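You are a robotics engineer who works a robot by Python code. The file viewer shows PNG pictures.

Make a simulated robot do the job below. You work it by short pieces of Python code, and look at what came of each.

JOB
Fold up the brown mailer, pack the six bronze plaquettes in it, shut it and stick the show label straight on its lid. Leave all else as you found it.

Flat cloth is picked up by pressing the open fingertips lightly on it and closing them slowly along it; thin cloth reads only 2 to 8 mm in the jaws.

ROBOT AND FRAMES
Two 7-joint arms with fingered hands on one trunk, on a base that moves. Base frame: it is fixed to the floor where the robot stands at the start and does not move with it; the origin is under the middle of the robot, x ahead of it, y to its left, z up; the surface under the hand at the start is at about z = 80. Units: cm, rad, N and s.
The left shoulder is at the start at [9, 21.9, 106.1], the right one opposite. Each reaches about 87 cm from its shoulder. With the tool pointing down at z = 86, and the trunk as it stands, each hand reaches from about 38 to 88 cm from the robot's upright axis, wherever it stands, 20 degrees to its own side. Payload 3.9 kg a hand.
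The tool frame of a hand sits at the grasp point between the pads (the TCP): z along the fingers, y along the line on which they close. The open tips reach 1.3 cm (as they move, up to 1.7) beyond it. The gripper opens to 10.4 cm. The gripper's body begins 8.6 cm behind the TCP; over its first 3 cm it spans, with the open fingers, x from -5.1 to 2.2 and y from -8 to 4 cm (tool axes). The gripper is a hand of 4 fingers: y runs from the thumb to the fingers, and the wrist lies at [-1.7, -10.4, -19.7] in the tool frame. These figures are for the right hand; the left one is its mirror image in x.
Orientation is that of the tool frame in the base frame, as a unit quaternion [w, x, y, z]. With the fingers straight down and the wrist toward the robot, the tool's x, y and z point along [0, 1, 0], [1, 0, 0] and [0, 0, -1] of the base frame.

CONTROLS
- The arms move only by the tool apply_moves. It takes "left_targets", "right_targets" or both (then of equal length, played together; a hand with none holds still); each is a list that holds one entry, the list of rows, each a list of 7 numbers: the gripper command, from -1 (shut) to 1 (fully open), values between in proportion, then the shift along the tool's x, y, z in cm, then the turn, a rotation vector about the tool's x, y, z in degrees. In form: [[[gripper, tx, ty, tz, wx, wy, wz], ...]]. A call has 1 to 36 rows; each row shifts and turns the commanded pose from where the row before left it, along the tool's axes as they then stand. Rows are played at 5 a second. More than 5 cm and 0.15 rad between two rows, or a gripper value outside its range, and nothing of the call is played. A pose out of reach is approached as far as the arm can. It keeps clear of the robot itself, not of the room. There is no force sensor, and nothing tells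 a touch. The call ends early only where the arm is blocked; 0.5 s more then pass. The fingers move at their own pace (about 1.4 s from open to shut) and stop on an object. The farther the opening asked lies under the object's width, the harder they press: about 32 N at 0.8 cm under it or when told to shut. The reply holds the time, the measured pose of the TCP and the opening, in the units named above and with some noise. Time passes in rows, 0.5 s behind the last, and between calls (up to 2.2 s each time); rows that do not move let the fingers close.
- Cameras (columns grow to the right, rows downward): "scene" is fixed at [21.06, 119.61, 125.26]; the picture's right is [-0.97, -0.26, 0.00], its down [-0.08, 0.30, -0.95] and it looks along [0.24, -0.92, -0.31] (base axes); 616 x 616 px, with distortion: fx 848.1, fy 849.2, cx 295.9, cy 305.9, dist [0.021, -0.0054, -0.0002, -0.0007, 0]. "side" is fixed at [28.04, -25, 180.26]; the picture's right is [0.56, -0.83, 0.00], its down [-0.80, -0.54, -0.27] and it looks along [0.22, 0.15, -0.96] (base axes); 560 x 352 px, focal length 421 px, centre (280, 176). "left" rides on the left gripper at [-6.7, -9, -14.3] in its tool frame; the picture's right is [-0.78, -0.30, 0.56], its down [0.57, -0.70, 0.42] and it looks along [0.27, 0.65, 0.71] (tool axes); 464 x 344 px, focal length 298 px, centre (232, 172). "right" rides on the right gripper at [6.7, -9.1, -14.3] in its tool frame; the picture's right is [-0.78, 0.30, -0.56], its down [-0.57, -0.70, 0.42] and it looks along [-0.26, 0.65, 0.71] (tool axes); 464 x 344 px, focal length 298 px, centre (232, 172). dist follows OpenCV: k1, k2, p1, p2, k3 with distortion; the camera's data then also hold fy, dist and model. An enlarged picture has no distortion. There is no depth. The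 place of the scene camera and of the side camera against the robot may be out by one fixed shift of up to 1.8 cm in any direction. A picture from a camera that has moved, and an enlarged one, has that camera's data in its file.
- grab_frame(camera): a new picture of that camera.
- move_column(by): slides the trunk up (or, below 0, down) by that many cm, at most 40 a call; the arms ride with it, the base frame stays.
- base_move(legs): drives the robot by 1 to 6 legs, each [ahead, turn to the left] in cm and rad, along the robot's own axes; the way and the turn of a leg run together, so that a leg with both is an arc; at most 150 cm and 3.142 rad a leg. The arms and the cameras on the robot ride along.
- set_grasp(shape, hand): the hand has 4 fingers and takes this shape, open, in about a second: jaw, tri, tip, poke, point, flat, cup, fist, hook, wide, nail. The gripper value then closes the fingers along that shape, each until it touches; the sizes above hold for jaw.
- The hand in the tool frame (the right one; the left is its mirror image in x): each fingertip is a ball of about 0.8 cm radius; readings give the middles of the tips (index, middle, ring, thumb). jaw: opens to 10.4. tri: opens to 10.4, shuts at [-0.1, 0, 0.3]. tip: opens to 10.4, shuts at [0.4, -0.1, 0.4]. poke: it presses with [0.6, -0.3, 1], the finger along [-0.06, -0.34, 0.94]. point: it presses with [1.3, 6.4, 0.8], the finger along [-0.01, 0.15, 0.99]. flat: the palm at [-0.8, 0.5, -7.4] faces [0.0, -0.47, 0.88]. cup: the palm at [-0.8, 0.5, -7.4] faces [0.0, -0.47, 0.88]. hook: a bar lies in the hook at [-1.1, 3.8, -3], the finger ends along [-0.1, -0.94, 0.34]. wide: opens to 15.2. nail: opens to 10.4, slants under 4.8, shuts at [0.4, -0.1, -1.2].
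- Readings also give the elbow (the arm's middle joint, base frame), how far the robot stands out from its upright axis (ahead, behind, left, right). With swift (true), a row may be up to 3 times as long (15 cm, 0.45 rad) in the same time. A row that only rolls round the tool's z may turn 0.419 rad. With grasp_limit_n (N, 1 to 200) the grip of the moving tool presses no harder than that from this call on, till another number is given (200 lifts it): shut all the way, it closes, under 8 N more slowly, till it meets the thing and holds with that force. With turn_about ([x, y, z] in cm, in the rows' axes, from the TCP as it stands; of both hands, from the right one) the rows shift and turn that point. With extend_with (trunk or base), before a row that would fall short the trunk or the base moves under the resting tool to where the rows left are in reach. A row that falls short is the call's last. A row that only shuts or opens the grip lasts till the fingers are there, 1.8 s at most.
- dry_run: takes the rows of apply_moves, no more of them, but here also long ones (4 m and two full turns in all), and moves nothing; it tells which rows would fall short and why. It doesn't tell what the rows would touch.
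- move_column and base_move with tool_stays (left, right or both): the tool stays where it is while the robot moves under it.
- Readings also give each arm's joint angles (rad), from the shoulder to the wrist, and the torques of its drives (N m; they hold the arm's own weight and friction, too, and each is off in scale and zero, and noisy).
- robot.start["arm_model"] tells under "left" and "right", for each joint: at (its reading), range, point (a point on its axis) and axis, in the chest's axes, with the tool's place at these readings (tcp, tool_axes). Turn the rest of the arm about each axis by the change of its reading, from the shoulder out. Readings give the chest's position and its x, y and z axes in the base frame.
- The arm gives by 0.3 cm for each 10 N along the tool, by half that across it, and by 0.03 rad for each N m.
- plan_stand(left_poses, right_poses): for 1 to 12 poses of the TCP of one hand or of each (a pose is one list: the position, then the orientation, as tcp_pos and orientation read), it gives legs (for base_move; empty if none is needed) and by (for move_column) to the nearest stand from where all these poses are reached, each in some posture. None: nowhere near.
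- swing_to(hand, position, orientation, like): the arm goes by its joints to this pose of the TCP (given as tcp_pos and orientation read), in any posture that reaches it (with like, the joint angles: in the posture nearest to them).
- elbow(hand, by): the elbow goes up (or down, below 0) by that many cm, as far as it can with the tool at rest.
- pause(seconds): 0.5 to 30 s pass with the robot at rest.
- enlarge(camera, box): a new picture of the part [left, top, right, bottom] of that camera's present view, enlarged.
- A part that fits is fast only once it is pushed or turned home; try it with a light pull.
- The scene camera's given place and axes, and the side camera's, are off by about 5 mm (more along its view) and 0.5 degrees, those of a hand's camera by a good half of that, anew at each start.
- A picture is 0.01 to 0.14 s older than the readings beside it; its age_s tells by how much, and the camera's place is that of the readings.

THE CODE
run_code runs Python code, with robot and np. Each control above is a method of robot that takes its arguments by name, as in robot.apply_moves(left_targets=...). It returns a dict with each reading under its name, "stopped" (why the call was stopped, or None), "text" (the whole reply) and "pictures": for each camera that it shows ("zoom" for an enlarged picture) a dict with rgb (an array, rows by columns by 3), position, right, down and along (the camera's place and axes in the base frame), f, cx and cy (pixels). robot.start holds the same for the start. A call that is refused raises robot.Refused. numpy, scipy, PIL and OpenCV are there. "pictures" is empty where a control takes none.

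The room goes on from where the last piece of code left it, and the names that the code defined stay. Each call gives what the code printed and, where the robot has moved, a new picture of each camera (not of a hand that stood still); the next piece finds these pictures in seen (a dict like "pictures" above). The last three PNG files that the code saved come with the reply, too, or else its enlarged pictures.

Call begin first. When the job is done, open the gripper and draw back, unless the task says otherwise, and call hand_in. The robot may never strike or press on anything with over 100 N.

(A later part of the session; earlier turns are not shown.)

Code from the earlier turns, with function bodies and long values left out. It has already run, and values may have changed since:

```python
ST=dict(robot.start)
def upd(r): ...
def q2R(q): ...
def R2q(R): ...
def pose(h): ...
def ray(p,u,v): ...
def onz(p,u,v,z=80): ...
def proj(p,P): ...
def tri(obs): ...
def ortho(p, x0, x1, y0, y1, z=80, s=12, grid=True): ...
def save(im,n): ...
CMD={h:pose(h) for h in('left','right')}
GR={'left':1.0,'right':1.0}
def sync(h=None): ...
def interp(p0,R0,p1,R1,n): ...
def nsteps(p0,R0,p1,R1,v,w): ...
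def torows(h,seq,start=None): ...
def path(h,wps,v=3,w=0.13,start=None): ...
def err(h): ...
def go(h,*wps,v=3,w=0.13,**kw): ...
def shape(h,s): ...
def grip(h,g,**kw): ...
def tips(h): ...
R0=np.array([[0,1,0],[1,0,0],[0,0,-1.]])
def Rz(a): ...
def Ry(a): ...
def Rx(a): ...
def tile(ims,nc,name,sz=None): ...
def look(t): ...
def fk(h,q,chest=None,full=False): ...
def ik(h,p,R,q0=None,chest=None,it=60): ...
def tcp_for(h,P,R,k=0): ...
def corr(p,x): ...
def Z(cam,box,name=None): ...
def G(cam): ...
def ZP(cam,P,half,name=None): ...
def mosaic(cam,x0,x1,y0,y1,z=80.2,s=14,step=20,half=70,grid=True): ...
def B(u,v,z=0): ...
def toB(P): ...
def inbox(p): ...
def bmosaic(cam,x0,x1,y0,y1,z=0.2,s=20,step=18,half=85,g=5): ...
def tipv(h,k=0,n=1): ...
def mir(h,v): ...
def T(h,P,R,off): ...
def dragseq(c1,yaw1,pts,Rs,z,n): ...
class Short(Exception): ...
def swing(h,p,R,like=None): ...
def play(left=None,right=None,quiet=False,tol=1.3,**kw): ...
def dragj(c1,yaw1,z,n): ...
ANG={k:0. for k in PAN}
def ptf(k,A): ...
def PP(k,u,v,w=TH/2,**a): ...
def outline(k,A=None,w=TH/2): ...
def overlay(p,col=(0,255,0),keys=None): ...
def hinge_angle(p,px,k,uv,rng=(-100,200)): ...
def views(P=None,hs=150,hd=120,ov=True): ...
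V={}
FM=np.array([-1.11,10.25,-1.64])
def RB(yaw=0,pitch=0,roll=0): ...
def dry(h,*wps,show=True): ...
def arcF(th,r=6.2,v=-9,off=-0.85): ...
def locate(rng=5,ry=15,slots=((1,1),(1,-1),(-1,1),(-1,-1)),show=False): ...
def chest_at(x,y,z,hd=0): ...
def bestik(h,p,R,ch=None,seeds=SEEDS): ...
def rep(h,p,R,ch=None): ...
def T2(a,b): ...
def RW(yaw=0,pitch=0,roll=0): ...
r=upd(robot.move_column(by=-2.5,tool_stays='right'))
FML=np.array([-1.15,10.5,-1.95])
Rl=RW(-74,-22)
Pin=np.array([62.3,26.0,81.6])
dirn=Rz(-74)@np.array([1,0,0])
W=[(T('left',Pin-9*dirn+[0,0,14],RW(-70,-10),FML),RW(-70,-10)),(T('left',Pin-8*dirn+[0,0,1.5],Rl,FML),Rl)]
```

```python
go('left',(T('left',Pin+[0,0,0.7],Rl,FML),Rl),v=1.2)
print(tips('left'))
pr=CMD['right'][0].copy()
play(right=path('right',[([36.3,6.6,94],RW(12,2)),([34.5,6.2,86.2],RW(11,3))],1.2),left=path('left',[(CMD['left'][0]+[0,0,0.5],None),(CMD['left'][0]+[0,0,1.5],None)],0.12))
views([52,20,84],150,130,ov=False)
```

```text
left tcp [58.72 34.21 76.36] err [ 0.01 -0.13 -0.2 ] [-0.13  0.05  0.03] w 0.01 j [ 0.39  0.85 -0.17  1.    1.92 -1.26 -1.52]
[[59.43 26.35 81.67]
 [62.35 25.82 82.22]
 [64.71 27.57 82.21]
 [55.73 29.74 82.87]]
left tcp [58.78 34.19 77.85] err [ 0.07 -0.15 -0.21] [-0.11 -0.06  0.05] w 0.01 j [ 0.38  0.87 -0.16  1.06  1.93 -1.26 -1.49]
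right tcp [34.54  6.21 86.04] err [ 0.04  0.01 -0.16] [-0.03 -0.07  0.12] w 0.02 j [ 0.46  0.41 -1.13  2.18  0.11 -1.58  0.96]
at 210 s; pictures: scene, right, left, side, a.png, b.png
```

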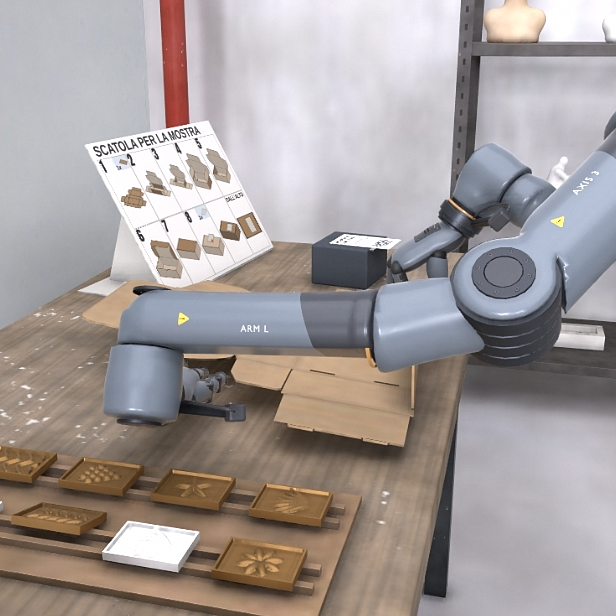

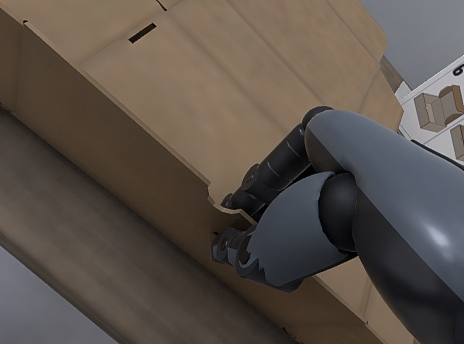

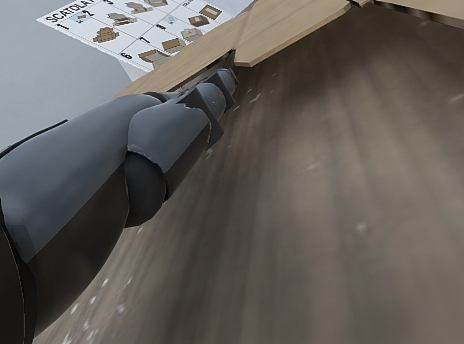

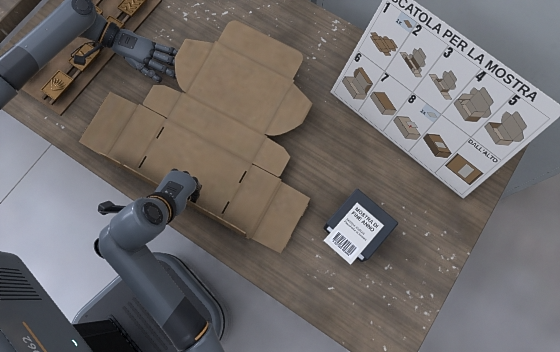

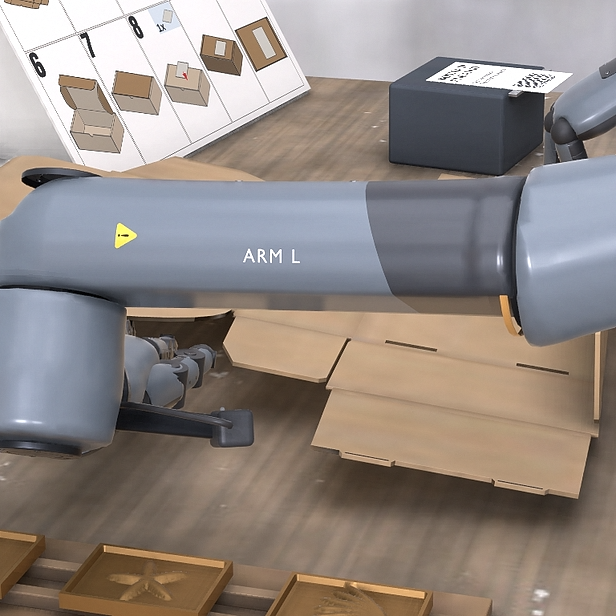

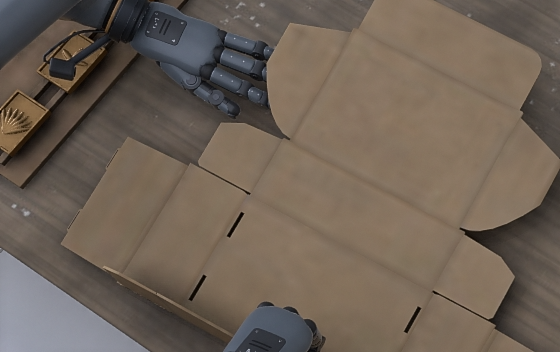

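```python
import warnings; warnings.filterwarnings('ignore')
go('right',([34.4,6.2,85.5],None),v=0.5,quiet=True)
grip('right',1)
BOX=dict(c=np.array([42.3,9,80.]),yaw=8)
locate(3,8)
Rp=RB(0,3)
go('right',(B(-7.2,2.5,6.5),Rp),(B(-7.2,2.5,2),Rp),v=1.5,quiet=True)
go('right',(B(-7.2,2.5,0.95),Rp),v=0.5)
locate(2,5)
print(toB(tips('right')),toB(tips('left')))
ANG['R']=22;ANG['F']=90
views([52,20,84],150,130)
```

```text
right tcp [34.3   6.13 85.35] err [-0.1  -0.07 -0.15] [-0.04  0.09  0.03] w 9.68 j [ 0.45  0.41 -1.14  2.17  0.1  -1.57  0.97]
box [42.55 10.1   5.5 ] score 0.208
right tcp [34.96 11.84 81.76] err [-0.18 -0.06  0.81] [ 0.12 -1.45 -0.39] w 9.59 j [ 0.48  0.24 -1.26  1.93 -0.04 -1.54  1.15]
box [42.7   7.85 -1.  ] score 0.425
[[ -2.24   5.64   1.32]
 [ -1.89   3.38   1.32]
 [ -1.52   1.01   1.51]
 [-13.71   3.2    1.78]] [[16.23 18.84  3.3 ]
 [19.22 18.38  3.7 ]
 [21.62 20.17  3.85]
 [12.6  22.18  4.47]]
at 225 s; pictures: scene, right, side, a.png, b.png
```

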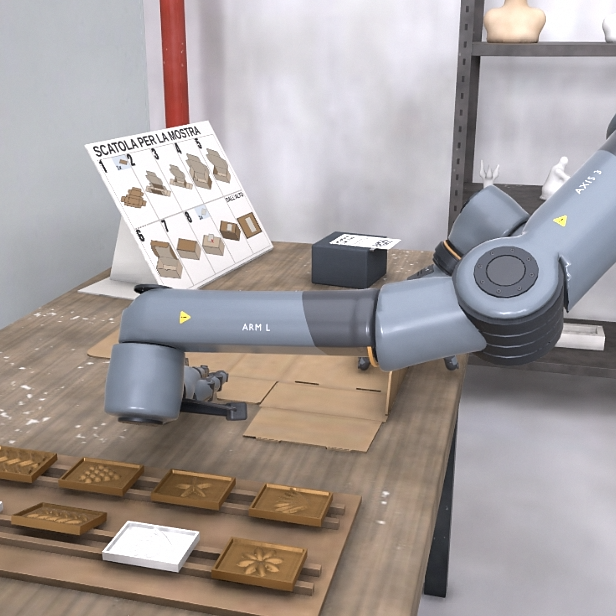

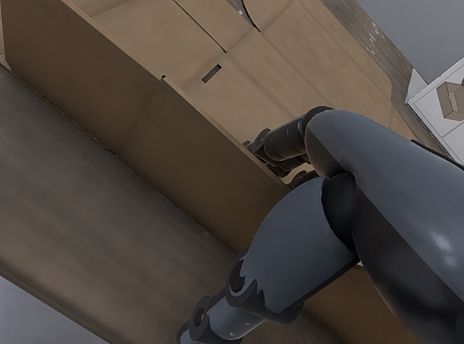

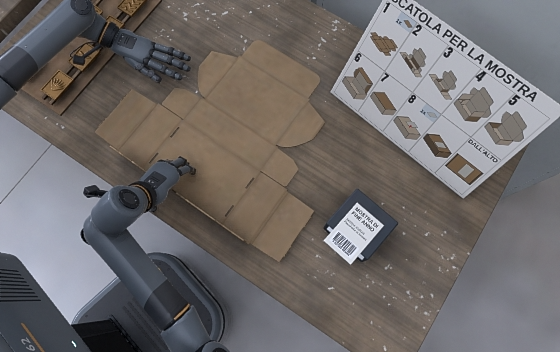

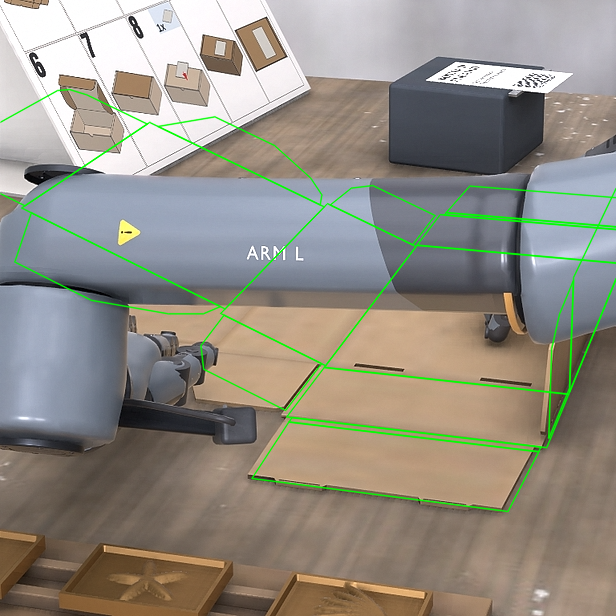

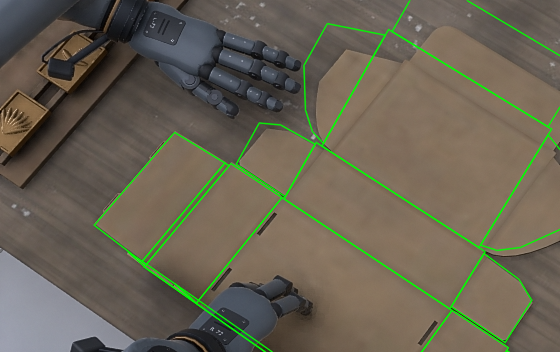

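```python
ANG['R']=0
go('left',(CMD['left'][0]+[0,0,8],None),(CMD['left'][0]+[-6,6,22],RW(-70,-10)),v=3)
shape('left','jaw')
def RPU(a,beta=0,yaw=0):
    # left hand palm up, pointing to -v; a = lid elevation angle; beta = tool pitched down
    R=np.array([[-1,0,0],[0,0,-1],[0,-1,0.]]).T
    return Rz(BOX['yaw'])@Ry(-a)@Rz(yaw)@Rx(beta)@R
print(RPU(0,10))
for P,a in[(B(21,13,7),-22),(B(19,13,6),30),(B(8,13,12),90),(B(1,13,10),125)]:
    r=ik('left',P,RPU(a,8),[0.4,0.9,-0.2,1.1,1.9,-1.0,1.0]); print(r[:4])
print(ST['left_joint angles'])
```

```text
left tcp [52.82 40.18 99.86] err [ 0.11 -0.16 -0.2 ] [ 0.11 -0.07  0.12] w 0.01 j [ 0.04  1.39  0.18  1.67  2.06 -1.29 -0.94]
[[-1.    0.   -0.02]
 [ 0.02  0.17 -0.98]
 [ 0.   -0.98 -0.17]]
(array([ 1.06,  0.6 , -0.44,  0.36,  1.64, -1.74,  1.76]), np.float64(0.1178574670234121), np.float64(0.16673477331076492), np.float64(0.2714371420436783))
(array([ 0.32,  0.91, -0.34,  1.52,  1.62, -0.89,  1.57]), np.float64(2.6586074758753436e-14), np.float64(7.304448555622693e-15), np.float64(0.9938202143103234))
(array([-0.25,  0.38,  0.19,  1.98,  1.74, -0.7 ,  0.33]), np.float64(1.464821375527116e-14), np.float64(2.2311776638828283e-14), np.float64(0.5364326594531947))
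(array([-0.24,  0.  ,  0.46,  1.77,  2.12, -1.23, -0.61]), np.float64(7.105427357601002e-15), np.float64(2.6002355660833215e-14), np.float64(0.4022165582169217))
[0.038, 1.389, 0.175, 1.669, 2.061, -1.292, -0.948]
at 232 s; pictures: scene, left, side
```

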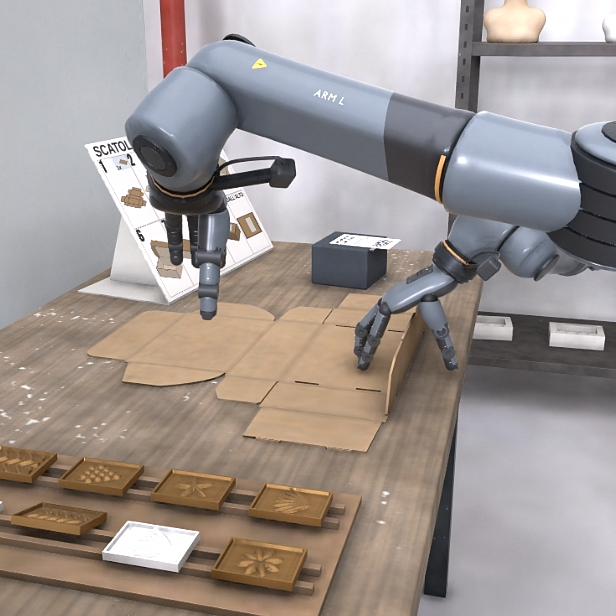

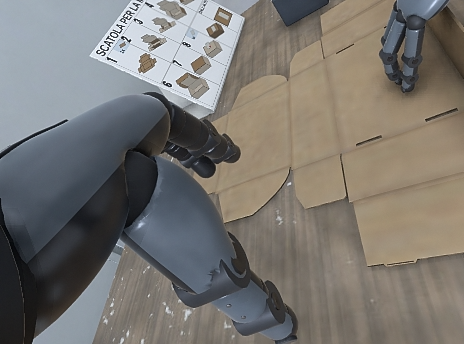

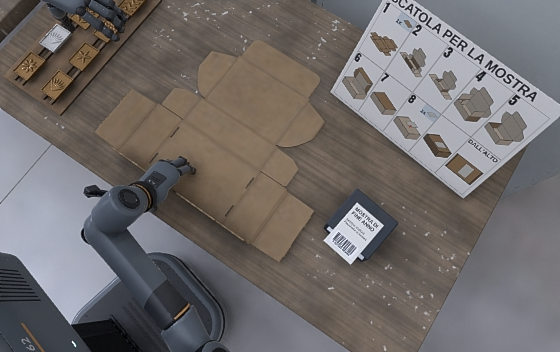

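```python
Rp=RB(0,2)
go('right',(B(-7.6,1,3),Rp),(B(-7.7,0.8,5.1),Rp),v=1.5,quiet=True)
grip('right',-1)
print(toB(tips('right')))
p0=toB(CMD['right'][0])
W=[(B(-7.6,0.8,11),RB(0,2)),(B(-7.0,0.8,18),RB(0,2)),(B(-5,0.8,24),RB(0,0))]
dry('right',*W)
R=RPU(-10,10,10); P=B(15,32,16)
q=ik('left',P,R,[0.4,0.9,-0.2,1.1,1.9,-1.0,1.4]); print(q[:4])
swing('left',P,R,q[0])
go('right',*W,v=1.8)
views([58,15,86],170,130,ov=False)
```

```text
right tcp [35.07  8.74 85.01] err [ 0.05 -0.04 -0.09] [-0.1  -0.14  0.19] w 0.0 j [ 0.46  0.26 -1.19  2.05 -0.04 -1.68  1.15]
[[-7.27  1.5   4.6 ]
 [-7.17 -0.34  4.75]
 [-7.25 -2.14  4.98]
 [-8.56  0.75  4.75]]
every row is in reach
right fingertips at the last pose, as now bent (base frame): [[37.9, 9.4, 103.5], [38.0, 7.6, 103.6], [37.9, 5.7, 103.8], [36.6, 8.6, 103.6]]
(array([ 0.46,  1.32, -0.32,  1.24,  2.07, -1.56,  1.92]), np.float64(3.4809342861069267e-14), np.float64(2.8855723968179077e-14), np.float64(0.44803262947645184))
left swing None [-0.08  0.07  0.06] [ 0.15 -0.13 -0.14] [0.449, 1.314, -0.298, 1.251, 2.063, -1.564, 1.927]
right tcp [ 37.66   8.58 103.86] err [-0.05 -0.16 -0.14] [0.08 0.08 0.03] w 0.0 j [ 0.98  0.29 -0.97  2.2   0.48 -2.01  1.31]
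at 249 s; pictures: scene, right, left, side, a.png, b.png
```

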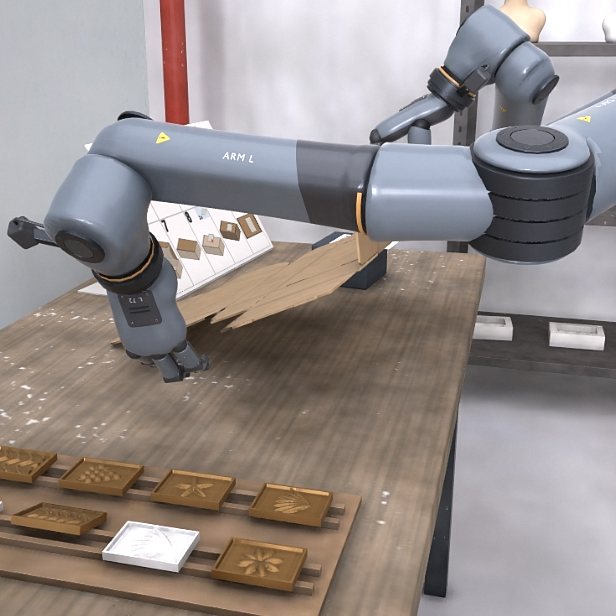

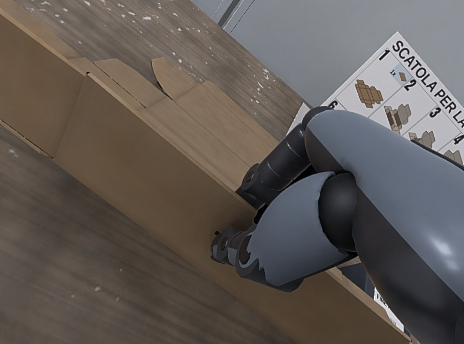

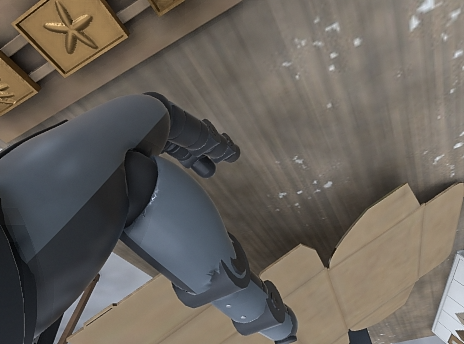

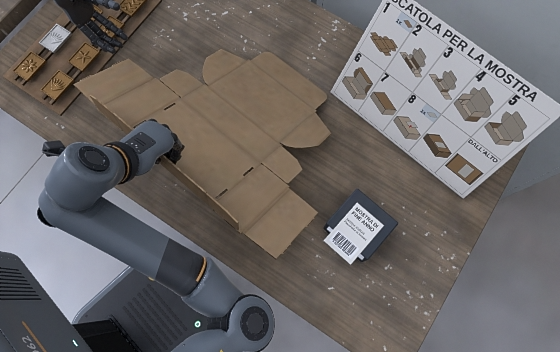

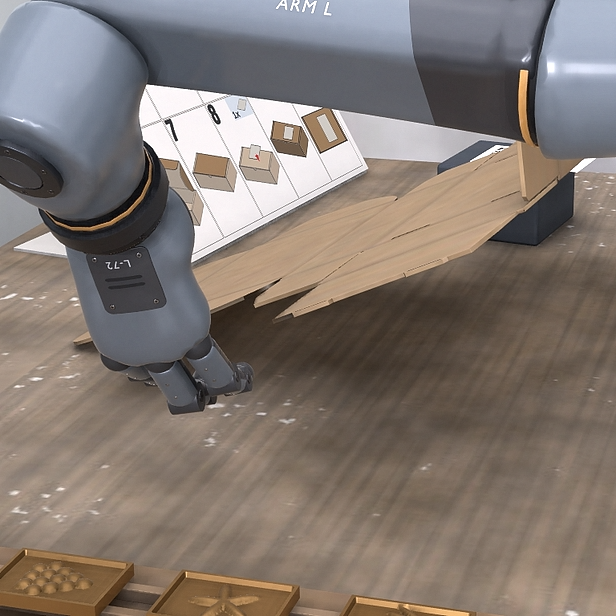

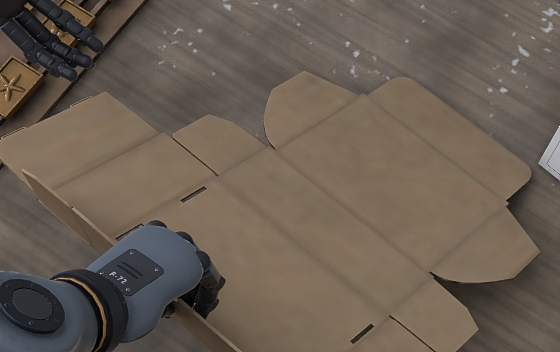

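```python
Q={}
for n,a,b in[('front',(407,183),(305,70)),('root',(328,266),(273,149)),('ear',(300,244),(208,114)),('lidc',(421,205),(366,95))]:
    P,e=tri([(seen['left'],*a),(V['side'],*b)]); Q[n]=P; print(n,P,toB(P),np.round(e,2))
ud=(Q['lidc']-Q['root']); print(np.linalg.norm(ud)); ud/=np.linalg.norm(ud)
vd=Q['front']-Q['root']; vd-=ud*(vd@ud); print(np.linalg.norm(vd)); vd/=np.linalg.norm(vd); print(ud,vd)
Pg=Q['root']+ud*(20.3-16.1)+vd*(13.2-11.25); print(Pg)
```

```text
front [71.74 22.01 83.74] [28.79 14.66  3.74] [0.06 0.06]
root [59.82 17.   87.98] [16.96  9.44  7.98] [0.14 0.14]
ear [58.89 25.23 89.03] [15.88 17.66  9.03] [0.06 0.06]
lidc [73.5  14.48 82.28] [30.68  7.17  2.28] [0.21 0.21]
15.02824732753931
7.08921522700775
[ 0.91 -0.17 -0.38] [0.19 0.98 0.02]
[64.02 18.21 86.43]
at 249 s; pictures: none, as the robot has not moved
```

```python
go('right',(CMD['right'][0]+[-0.5,0.5,0.5],RW(12,-2)),v=0.3,w=0.03)
V['side']=ZP('side',[60,20,87],90,'a.png'); V['left']=Z('left',[232,172,464,344],'b.png')
```

```text
right tcp [ 37.22   9.29 104.32] err [ 0.01  0.05 -0.18] [0.11 0.06 0.02] w 0.0 j [ 1.09  0.48 -1.03  2.29  0.66 -1.77  1.26]
at 255 s; pictures: scene, right, side, a.png, b.png
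```

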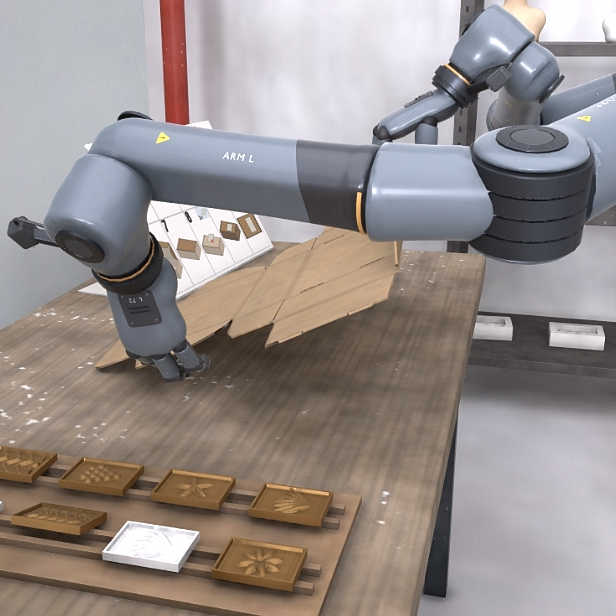

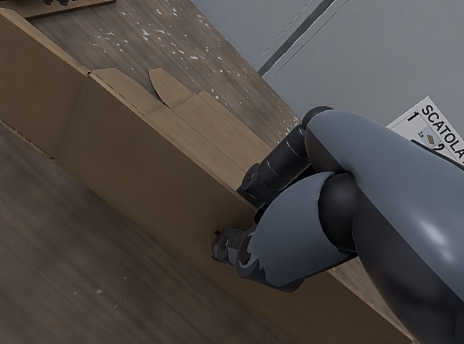

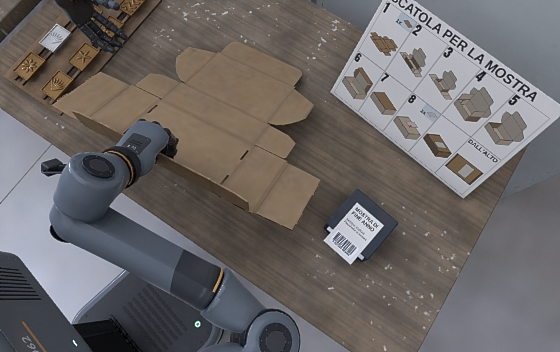

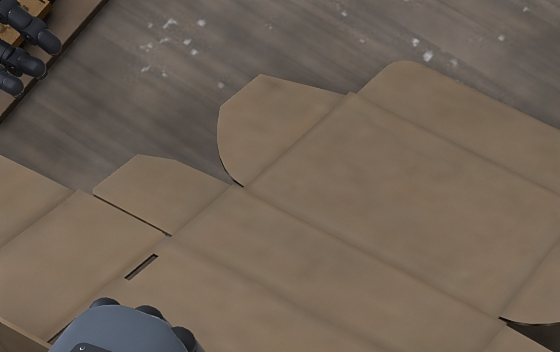

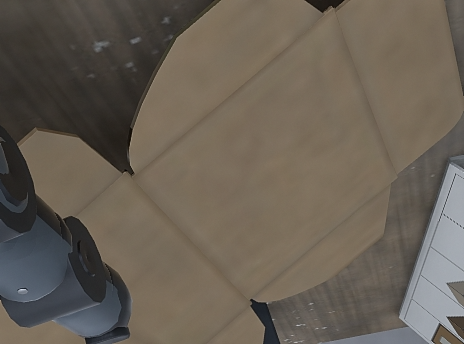

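```python
for n,a,b in[('root',(132,174),(243,187)),('ear',(35,129),(138,154)),('lidc',(331,8),(352,93)),('rootR',(251,299),(499,317))]:
    P,e=tri([(V['left'],*a),(V['side'],*b)]); Q[n]=P; print(n,P,toB(P),np.round(e,2))
ud=(Q['lidc']-Q['root']); print(np.linalg.norm(ud)); ud/=np.linalg.norm(ud)
vd=Q['root']-Q['rootR']; vd-=ud*(vd@ud); print(np.linalg.norm(vd)); vd/=np.linalg.norm(vd); print(ud,vd)
Pg=Q['root']+ud*(20.3-16.1)+vd*(13.2-11.25); print(Pg)
BOX['yaw']=float(np.degrees(np.arctan2(-vd[0],vd[1]))); print(BOX['yaw'])
R=RPU(-18,10,3)
print(ik('left',Pg,R)[:4])
W=[(Pg+vd*11+[0,0,2],R,0.0),(Pg+vd*8,R,0.0)]
dry('left',*W,(Pg,R))
```

```text
root [57.4  21.34 88.4 ] [14.46 13.74  8.4 ] [0.08 0.08]
ear [54.96 29.46 89.14] [11.88 21.82  9.14] [0.09 0.09]
lidc [71.27 22.05 82.4 ] [28.32 14.7   2.4 ] [0.04 0.04]
rootR [59.23 -1.41 88.89] [16.69 -8.97  8.89] [0.16 0.16]
15.13280861847741
22.820912117331723
[ 0.92  0.05 -0.4 ] [-0.06  1.   -0.03]
[61.12 23.48 86.68]
3.661563921647346
(array([ 0.69,  0.97, -0.59,  1.13,  1.94, -1.45,  2.07]), np.float64(3.4809342861069267e-14), np.float64(2.7628615868711436e-14), np.float64(0.5620549355405482))
every row is in reach
left fingertips at the last pose, as now bent (base frame): [[60.4, 24.2, 80.9], [58.2, 23.9, 81.3], [55.9, 24.0, 82.2], [63.1, 22.5, 92.3]]
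at 257 s; pictures: scene, side
```

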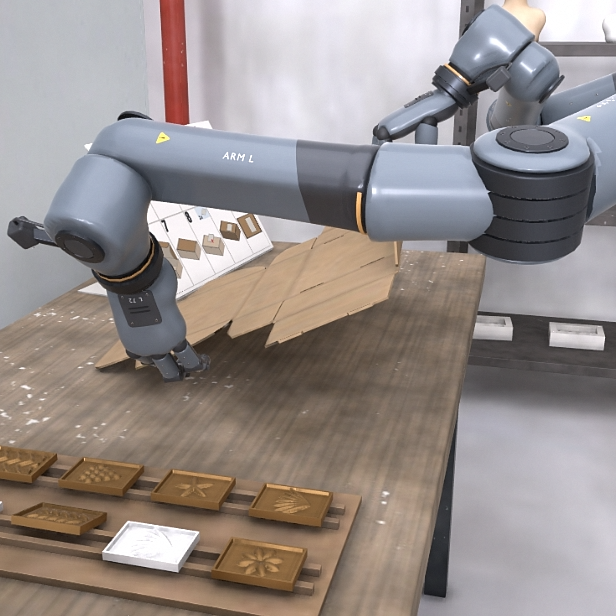

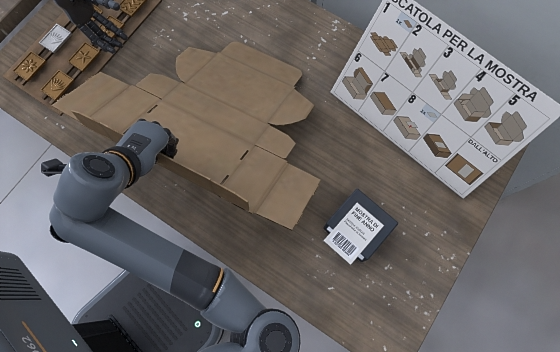

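```python
grip('left',0.0,quiet=True)
go('left',*W,v=2.5,quiet=True)
go('left',(Pg+[0,0,0.2],R),v=1.5)
print(tips('left'))
grip('left',-1)
print(tips('left'))
views(Pg,110,90,ov=False)
```

```text
left tcp [61.22 23.47 86.86] err [ 0.1  -0.01 -0.02] [0.09 0.03 0.19] w 5.19 j [ 0.66  0.93 -0.49  1.14  1.86 -1.49  2.1 ]
[[61.04 23.77 83.29]
 [59.02 23.47 83.96]
 [57.09 23.69 84.66]
 [62.36 22.63 90.01]]
left tcp [61.22 23.5  86.88] err [0.1  0.02 0.  ] [0.1  0.1  0.28] w 0.0 j [ 0.66  0.94 -0.49  1.14  1.86 -1.49  2.09]
[[61.73 23.28 86.12]
 [60.04 22.98 86.82]
 [58.29 23.07 87.48]
 [61.54 23.17 87.5 ]]
at 266 s; pictures: scene, left, side, a.png, b.png
```

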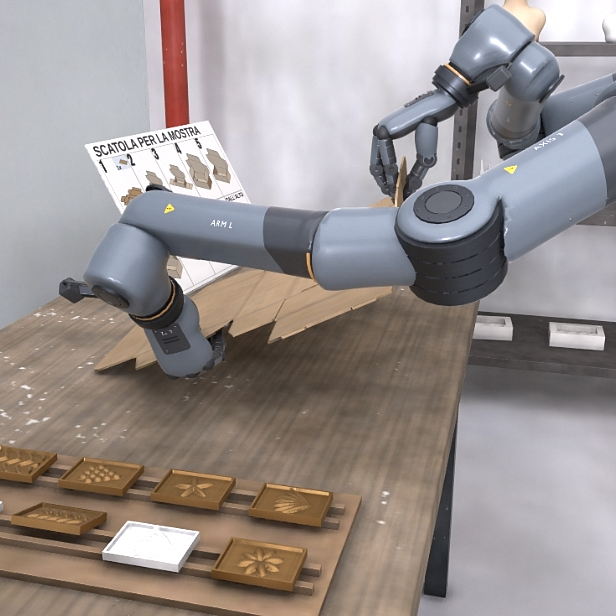

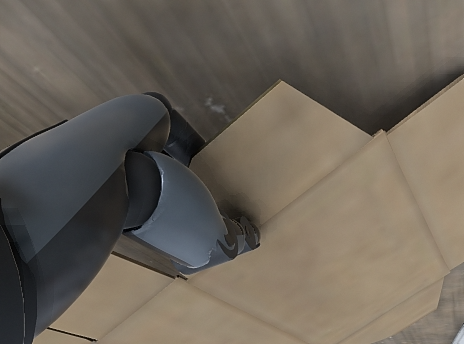

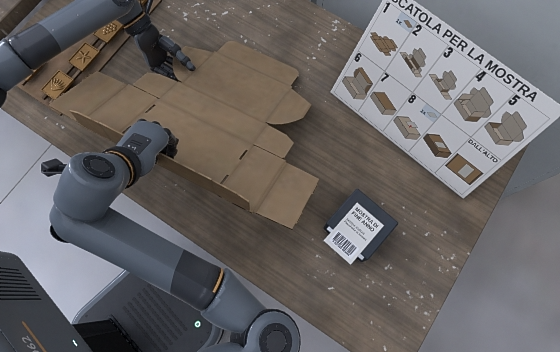

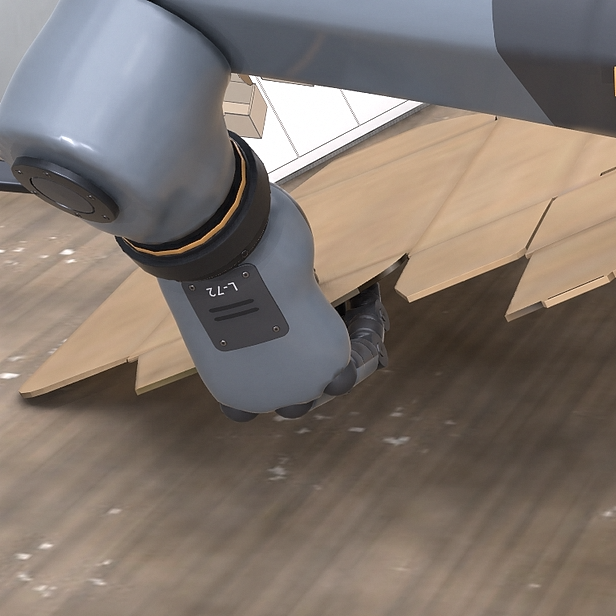

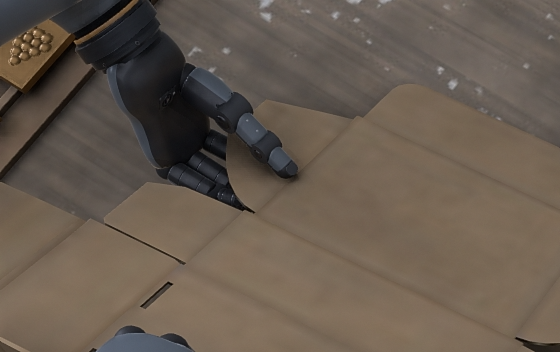

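```python
def sync2(wl,wr,n):
    pl,Rl=CMD['left'];pr,Rr=CMD['right']
    L=[(a,b,GR['left']) for a,b in interp(pl,Rl,np.array(wl[0],float) if wl[0] is not None else pl,wl[1] if wl[1] is not None else Rl,n)]
    Rr_=[(a,b,GR['right']) for a,b in interp(pr,Rr,np.array(wr[0],float) if wr[0] is not None else pr,wr[1] if wr[1] is not None else Rr,n)]
    return dict(left=L,right=Rr_)
PL=CMD['left'][0].copy()
play(**sync2((PL,RPU(-2,10,3)),([33.8,9.3,95.5],RW(11,0)),7))
play(**sync2((PL,RPU(16,10,3)),([33.4,9.3,85.5],RW(10,0)),8))
grip('right',1)
BOX['c']=np.array([42.3,9.3,80])
Rp=RB(0,2)
play(**sync2((PL+[-1,0,0],RPU(26,10,3)),(B(-7.4,1,2.2),Rp),5))
locate(3,8)
views([50,15,85],170,130,ov=False)
```

```text
left tcp [61.16 23.46 86.91] err [ 0.04 -0.02  0.03] [ 0.01 -0.13 -0.15] w 0.0 j [ 0.49  1.03 -0.46  1.4   1.8  -1.22  2.  ]
right tcp [33.76  9.26 95.19] err [-0.04 -0.04 -0.31] [ 0.34 -0.13  0.12] w 0.0 j [ 0.96  0.52 -1.25  2.33  0.46 -1.68  1.36]
left tcp [61.05 23.39 86.86] err [-0.07 -0.09 -0.02] [-0.14 -0.16 -0.13] w 0.0 j [ 0.32  1.06 -0.4   1.59  1.69 -0.93  1.88]
right tcp [33.3   9.31 85.48] err [-0.1   0.01 -0.02] [ 0.07  0.09 -0.02] w 0.0 j [ 0.84  0.53 -1.46  2.19  0.22 -1.51  1.42]
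right tcp [33.25  9.44 85.41] err [-0.15  0.14 -0.09] [ 0.15  0.18 -0.02] w 10.37 j [ 0.84  0.53 -1.46  2.19  0.22 -1.5   1.42]
left tcp [60.1 23.5 86.9] err [-0.02  0.02  0.02] [ 0.05 -0.12  0.3 ] w 0.0 j [ 0.2   1.08 -0.36  1.7   1.6  -0.75  1.83]
right tcp [34.61  9.89 82.51] err [-0.24  0.06  0.31] [ 0.09 -0.7   0.23] w 10.18 j [ 0.83  0.45 -1.48  2.07  0.21 -1.52  1.5 ]
box [41.05  9.7   5.96] score 0.329
at 274 s; pictures: scene, right, left, side, a.png, b.png
```

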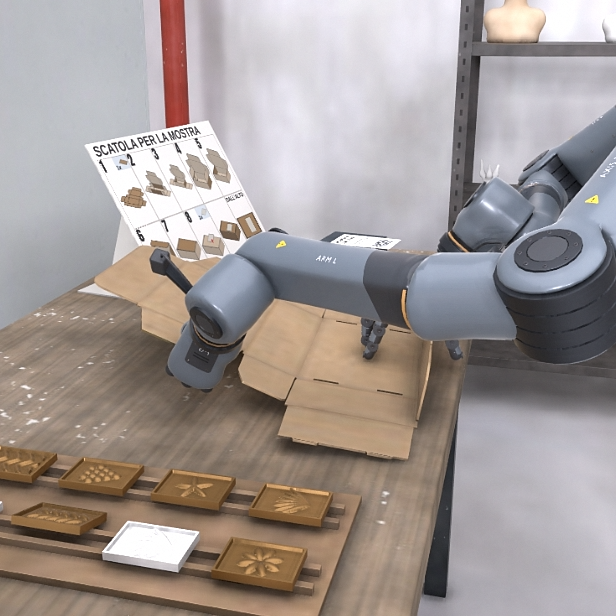

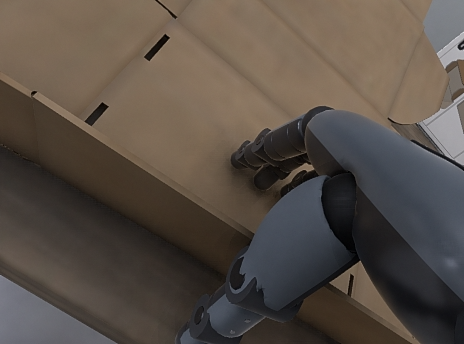

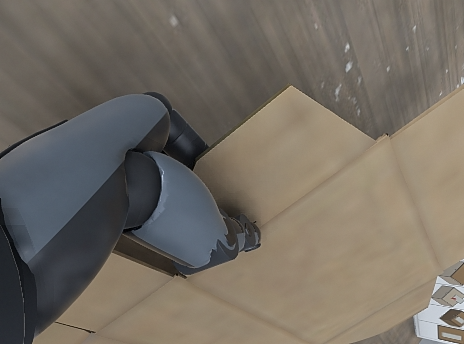

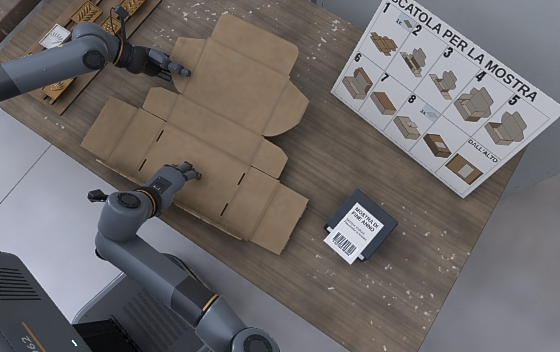

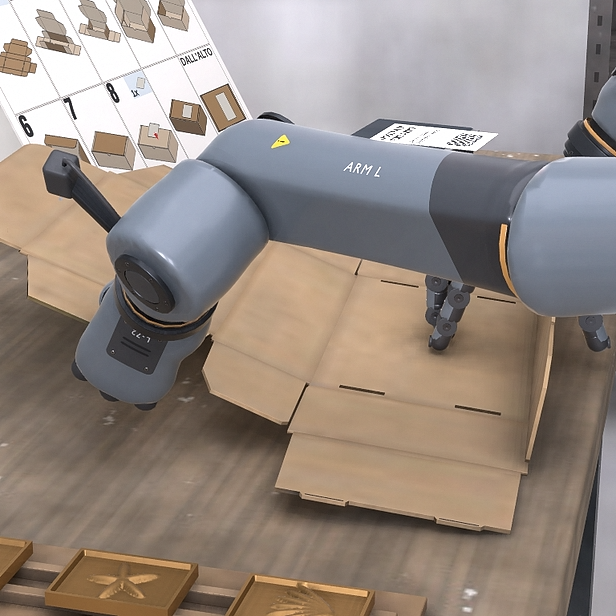

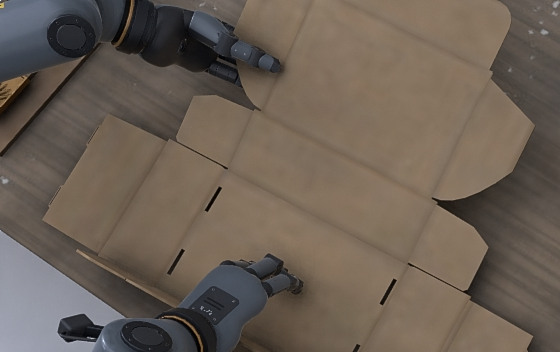

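```python
go('right',(CMD['right'][0]+[0,0,-1.3],None),v=0.5)
locate(2,5)
print(toB(tips('right')),toB(tips('left')),toB(CMD['left'][0]))
ANG['R']=33
views([52,15,85],170,130)
```

```text
right tcp [34.7   9.95 81.61] err [-0.15  0.12  0.71] [ 0.04 -1.92 -0.17] w 10.38 j [ 0.81  0.45 -1.5   2.04  0.16 -1.49  1.51]
box [41.7   9.4   4.86] score 0.426
[[ -1.04   2.16   1.29]
 [ -0.7   -0.07   1.23]
 [ -0.99  -2.54   1.54]
 [-12.89   1.29   1.47]] [[20.26 12.08  6.86]
 [18.75 12.11  6.  ]
 [17.01 12.3   5.02]
 [19.05 11.95  7.62]] [19.55 12.47  6.88]
at 275 s; pictures: scene, right, side, a.png, b.png
```

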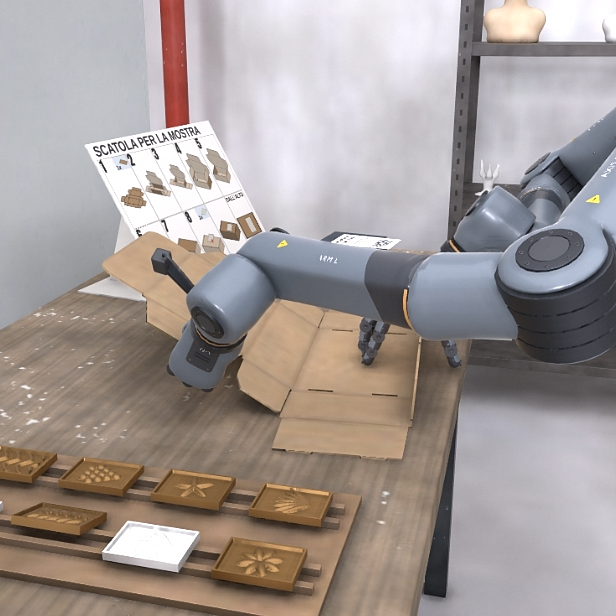

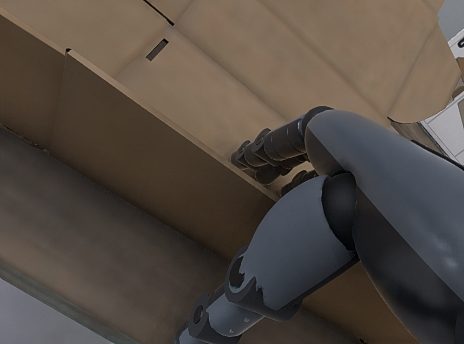

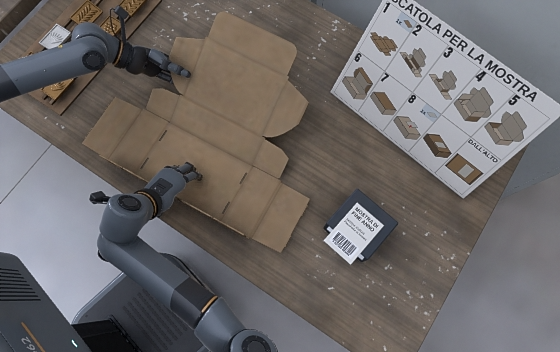

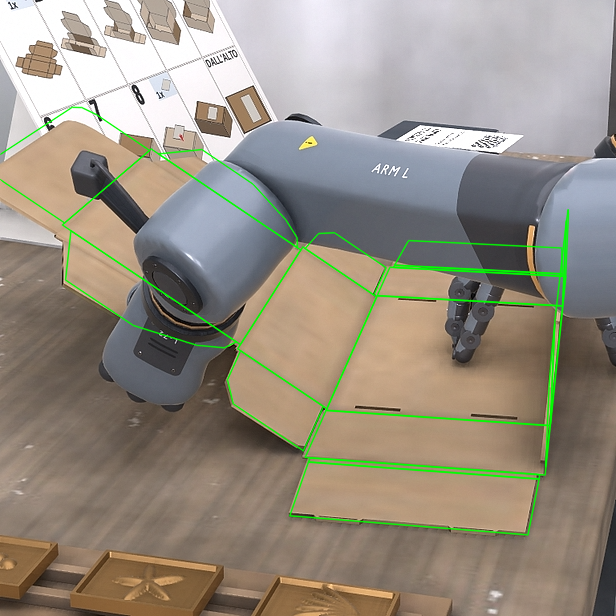

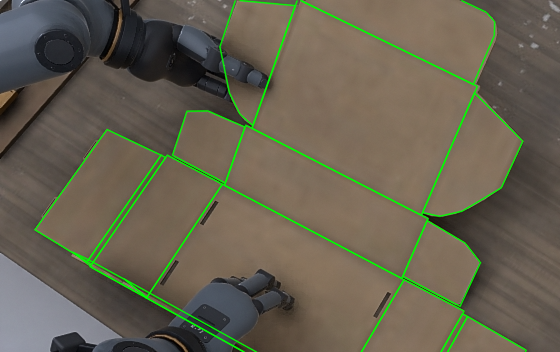

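```python
rr=13.35; vv=12.47
def arcR(th): 
    t=np.radians(th); return B(8+rr*np.cos(t),vv,0.1+rr*np.sin(t))
W=[(arcR(th),RPU(th-5-(th-30)*0.06,10,3-(th-30)*0.03)) for th in range(37,101,7)]
dry('left',*W,(arcR(125),RPU(112,10,0)))
go('left',*W,v=2,w=0.14)
locate(2,5); print(toB(tips('left')))
ANG['R']=100
views(B(3,0,12),190,140)
```

```text
every row is in reach
left fingertips at the last pose, as now bent (base frame): [[41.1, 21.5, 91.8], [41.9, 21.6, 90.2], [42.6, 21.9, 88.5], [40.3, 21.3, 90.6]]
left tcp [46.4  22.33 93.33] err [0.1  0.02 0.08] [ 0.34 -0.69  0.33] w 0.0 j [-0.47  0.94 -0.26  2.14  0.78  0.27  1.47]
box [41.55  9.45  5.76] score 0.423
[[ 6.48 11.96 14.02]
 [ 6.62 12.02 12.29]
 [ 6.74 12.31 10.32]
 [ 5.28 11.85 13.24]]
at 278 s; pictures: scene, left, side, a.png, b.png
```

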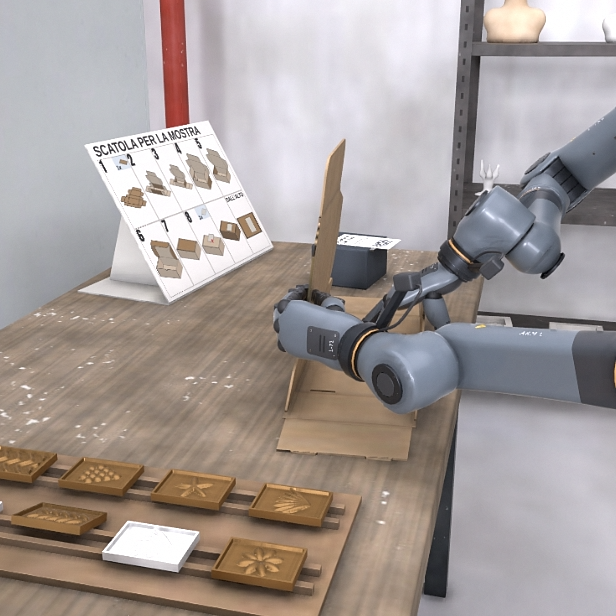

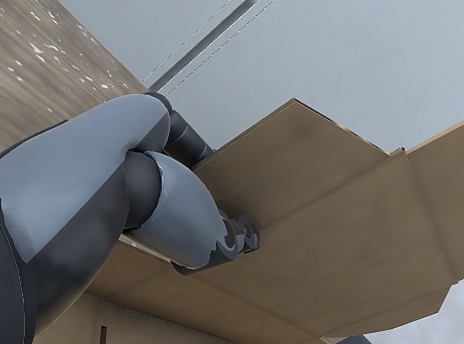

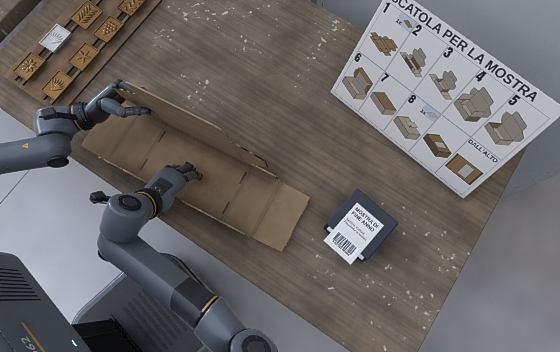

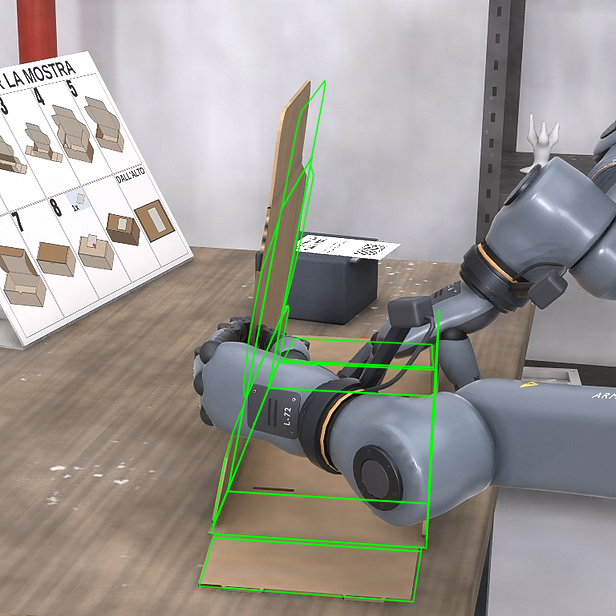

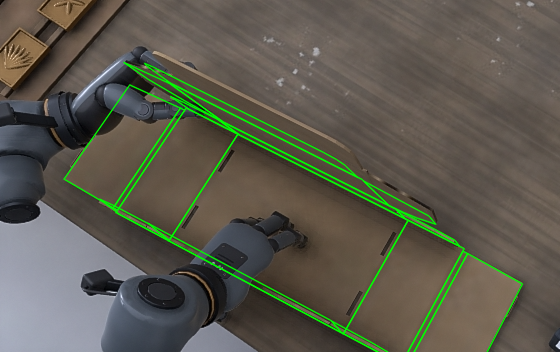

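```python
vv=12.3
def pinRL(R_,L,s=5.6):
    a=np.radians(R_);b=np.radians(R_+L); return B(8+7.75*np.cos(a)+s*np.cos(b),vv,0.1+7.75*np.sin(a)+s*np.sin(b))
W=[(pinRL(R_,L),RPU(R_+L-7,8,0)) for R_,L in[(106,-2),(113,-4),(120,-7),(127,-10),(130,-14)]]
go('left',*W,v=1.5,w=0.12)
ANG['R']=128;ANG['lid']=-12
locate(2,4); print(toB(tips('left')))
views(B(3,0,12),190,140)
```

```text
left tcp [40.91 21.75 91.5 ] err [0.03 0.01 0.43] [-0.12 -1.18  0.32] w 0.0 j [-0.51  0.9  -0.4   2.02  0.55  0.67  1.32]
box [41.6   9.4   6.26] score 0.152
[[ 0.7  11.93 12.26]
 [ 1.55 12.06 10.68]
 [ 2.38 12.29  8.97]
 [-0.26 11.84 11.16]]
at 279 s; pictures: scene, left, side, a.png, b.png
```

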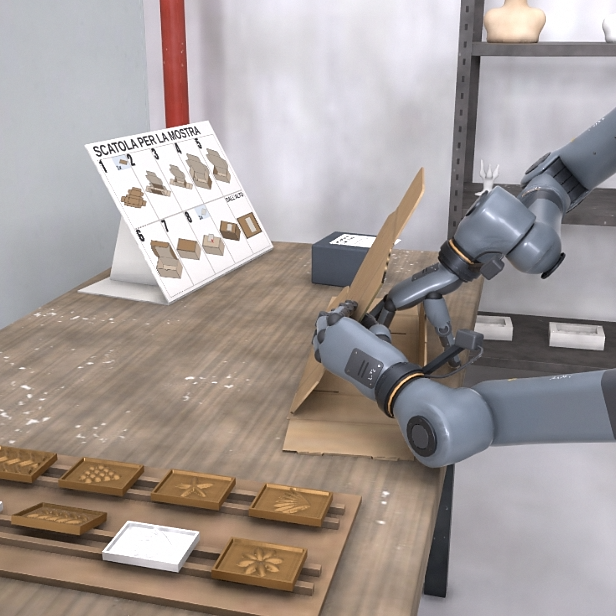

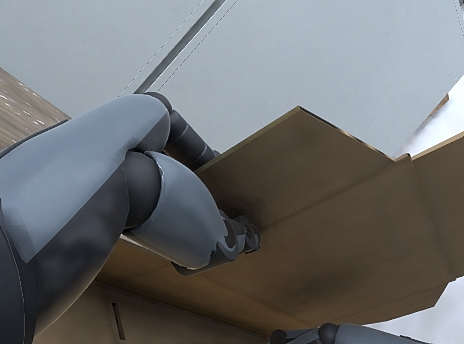

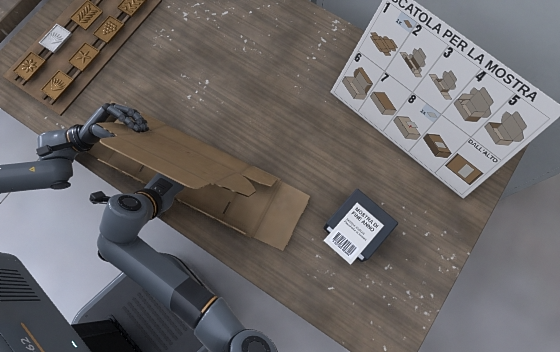

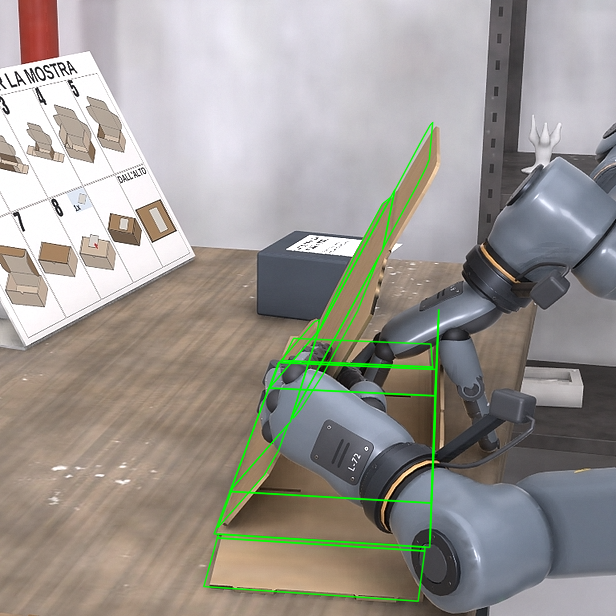

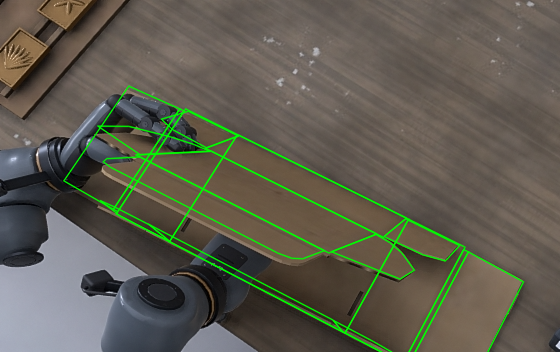

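```python
BOX['yaw']=5.8
W=[(pinRL(R_,L),RPU(R_+L-5,6,0)) for R_,L in[(122,-20),(114,-30),(106,-40),(98,-50),(93,-58)]]
dry('left',*W)
go('left',*W,v=1.2,w=0.12)
ANG['R']=93;ANG['lid']=-58
p=ZP('scene',B(8,0,10),190); save(overlay(p),'c.png')
go('left',(pinRL(91,-42),RPU(48,6,0)),(pinRL(90,-27),RPU(63,6,0)),v=1.0,w=0.1)
grip('left',-0.1)
go('left',(CMD['left'][0]+Rz(BOX['yaw'])@np.array([0,10,1.]),None),v=2)
ANG['R']=90;ANG['lid']=-27
locate(2,4)
views(B(5,0,10),190,140)
```

```text
every row is in reach
left fingertips at the last pose, as now bent (base frame): [[53.3, 22.5, 91.2], [51.8, 22.4, 90.0], [50.3, 22.6, 88.9], [52.1, 22.4, 91.9]]
left tcp [52.54 22.88 91.41] err [0.06 0.01 0.36] [-0.18 -1.25  0.36] w 0.0 j [ 0.    1.47 -0.38  2.05  1.85 -0.41  1.78]
left tcp [50.75 22.69 92.85] err [-0.1  -0.01  0.01] [-0.05 -0.53  0.26] w 0.0 j [-0.31  1.23 -0.25  2.14  1.1  -0.05  1.8 ]
left tcp [50.81 22.63 92.86] err [-0.04 -0.07  0.02] [-0.11 -0.01 -0.03] w 4.58 j [-0.3   1.23 -0.26  2.14  1.11 -0.05  1.8 ]
left tcp [49.88 32.52 93.77] err [ 0.05 -0.13 -0.07] [ 0.02 -0.    0.05] w 4.6 j [-0.38  1.75 -0.44  2.03  1.09  0.5   2.12]
box [41.7   9.35  5.7 ] score 0.425
at 289 s; pictures: scene, left, side, c.png, a.png, b.png
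```

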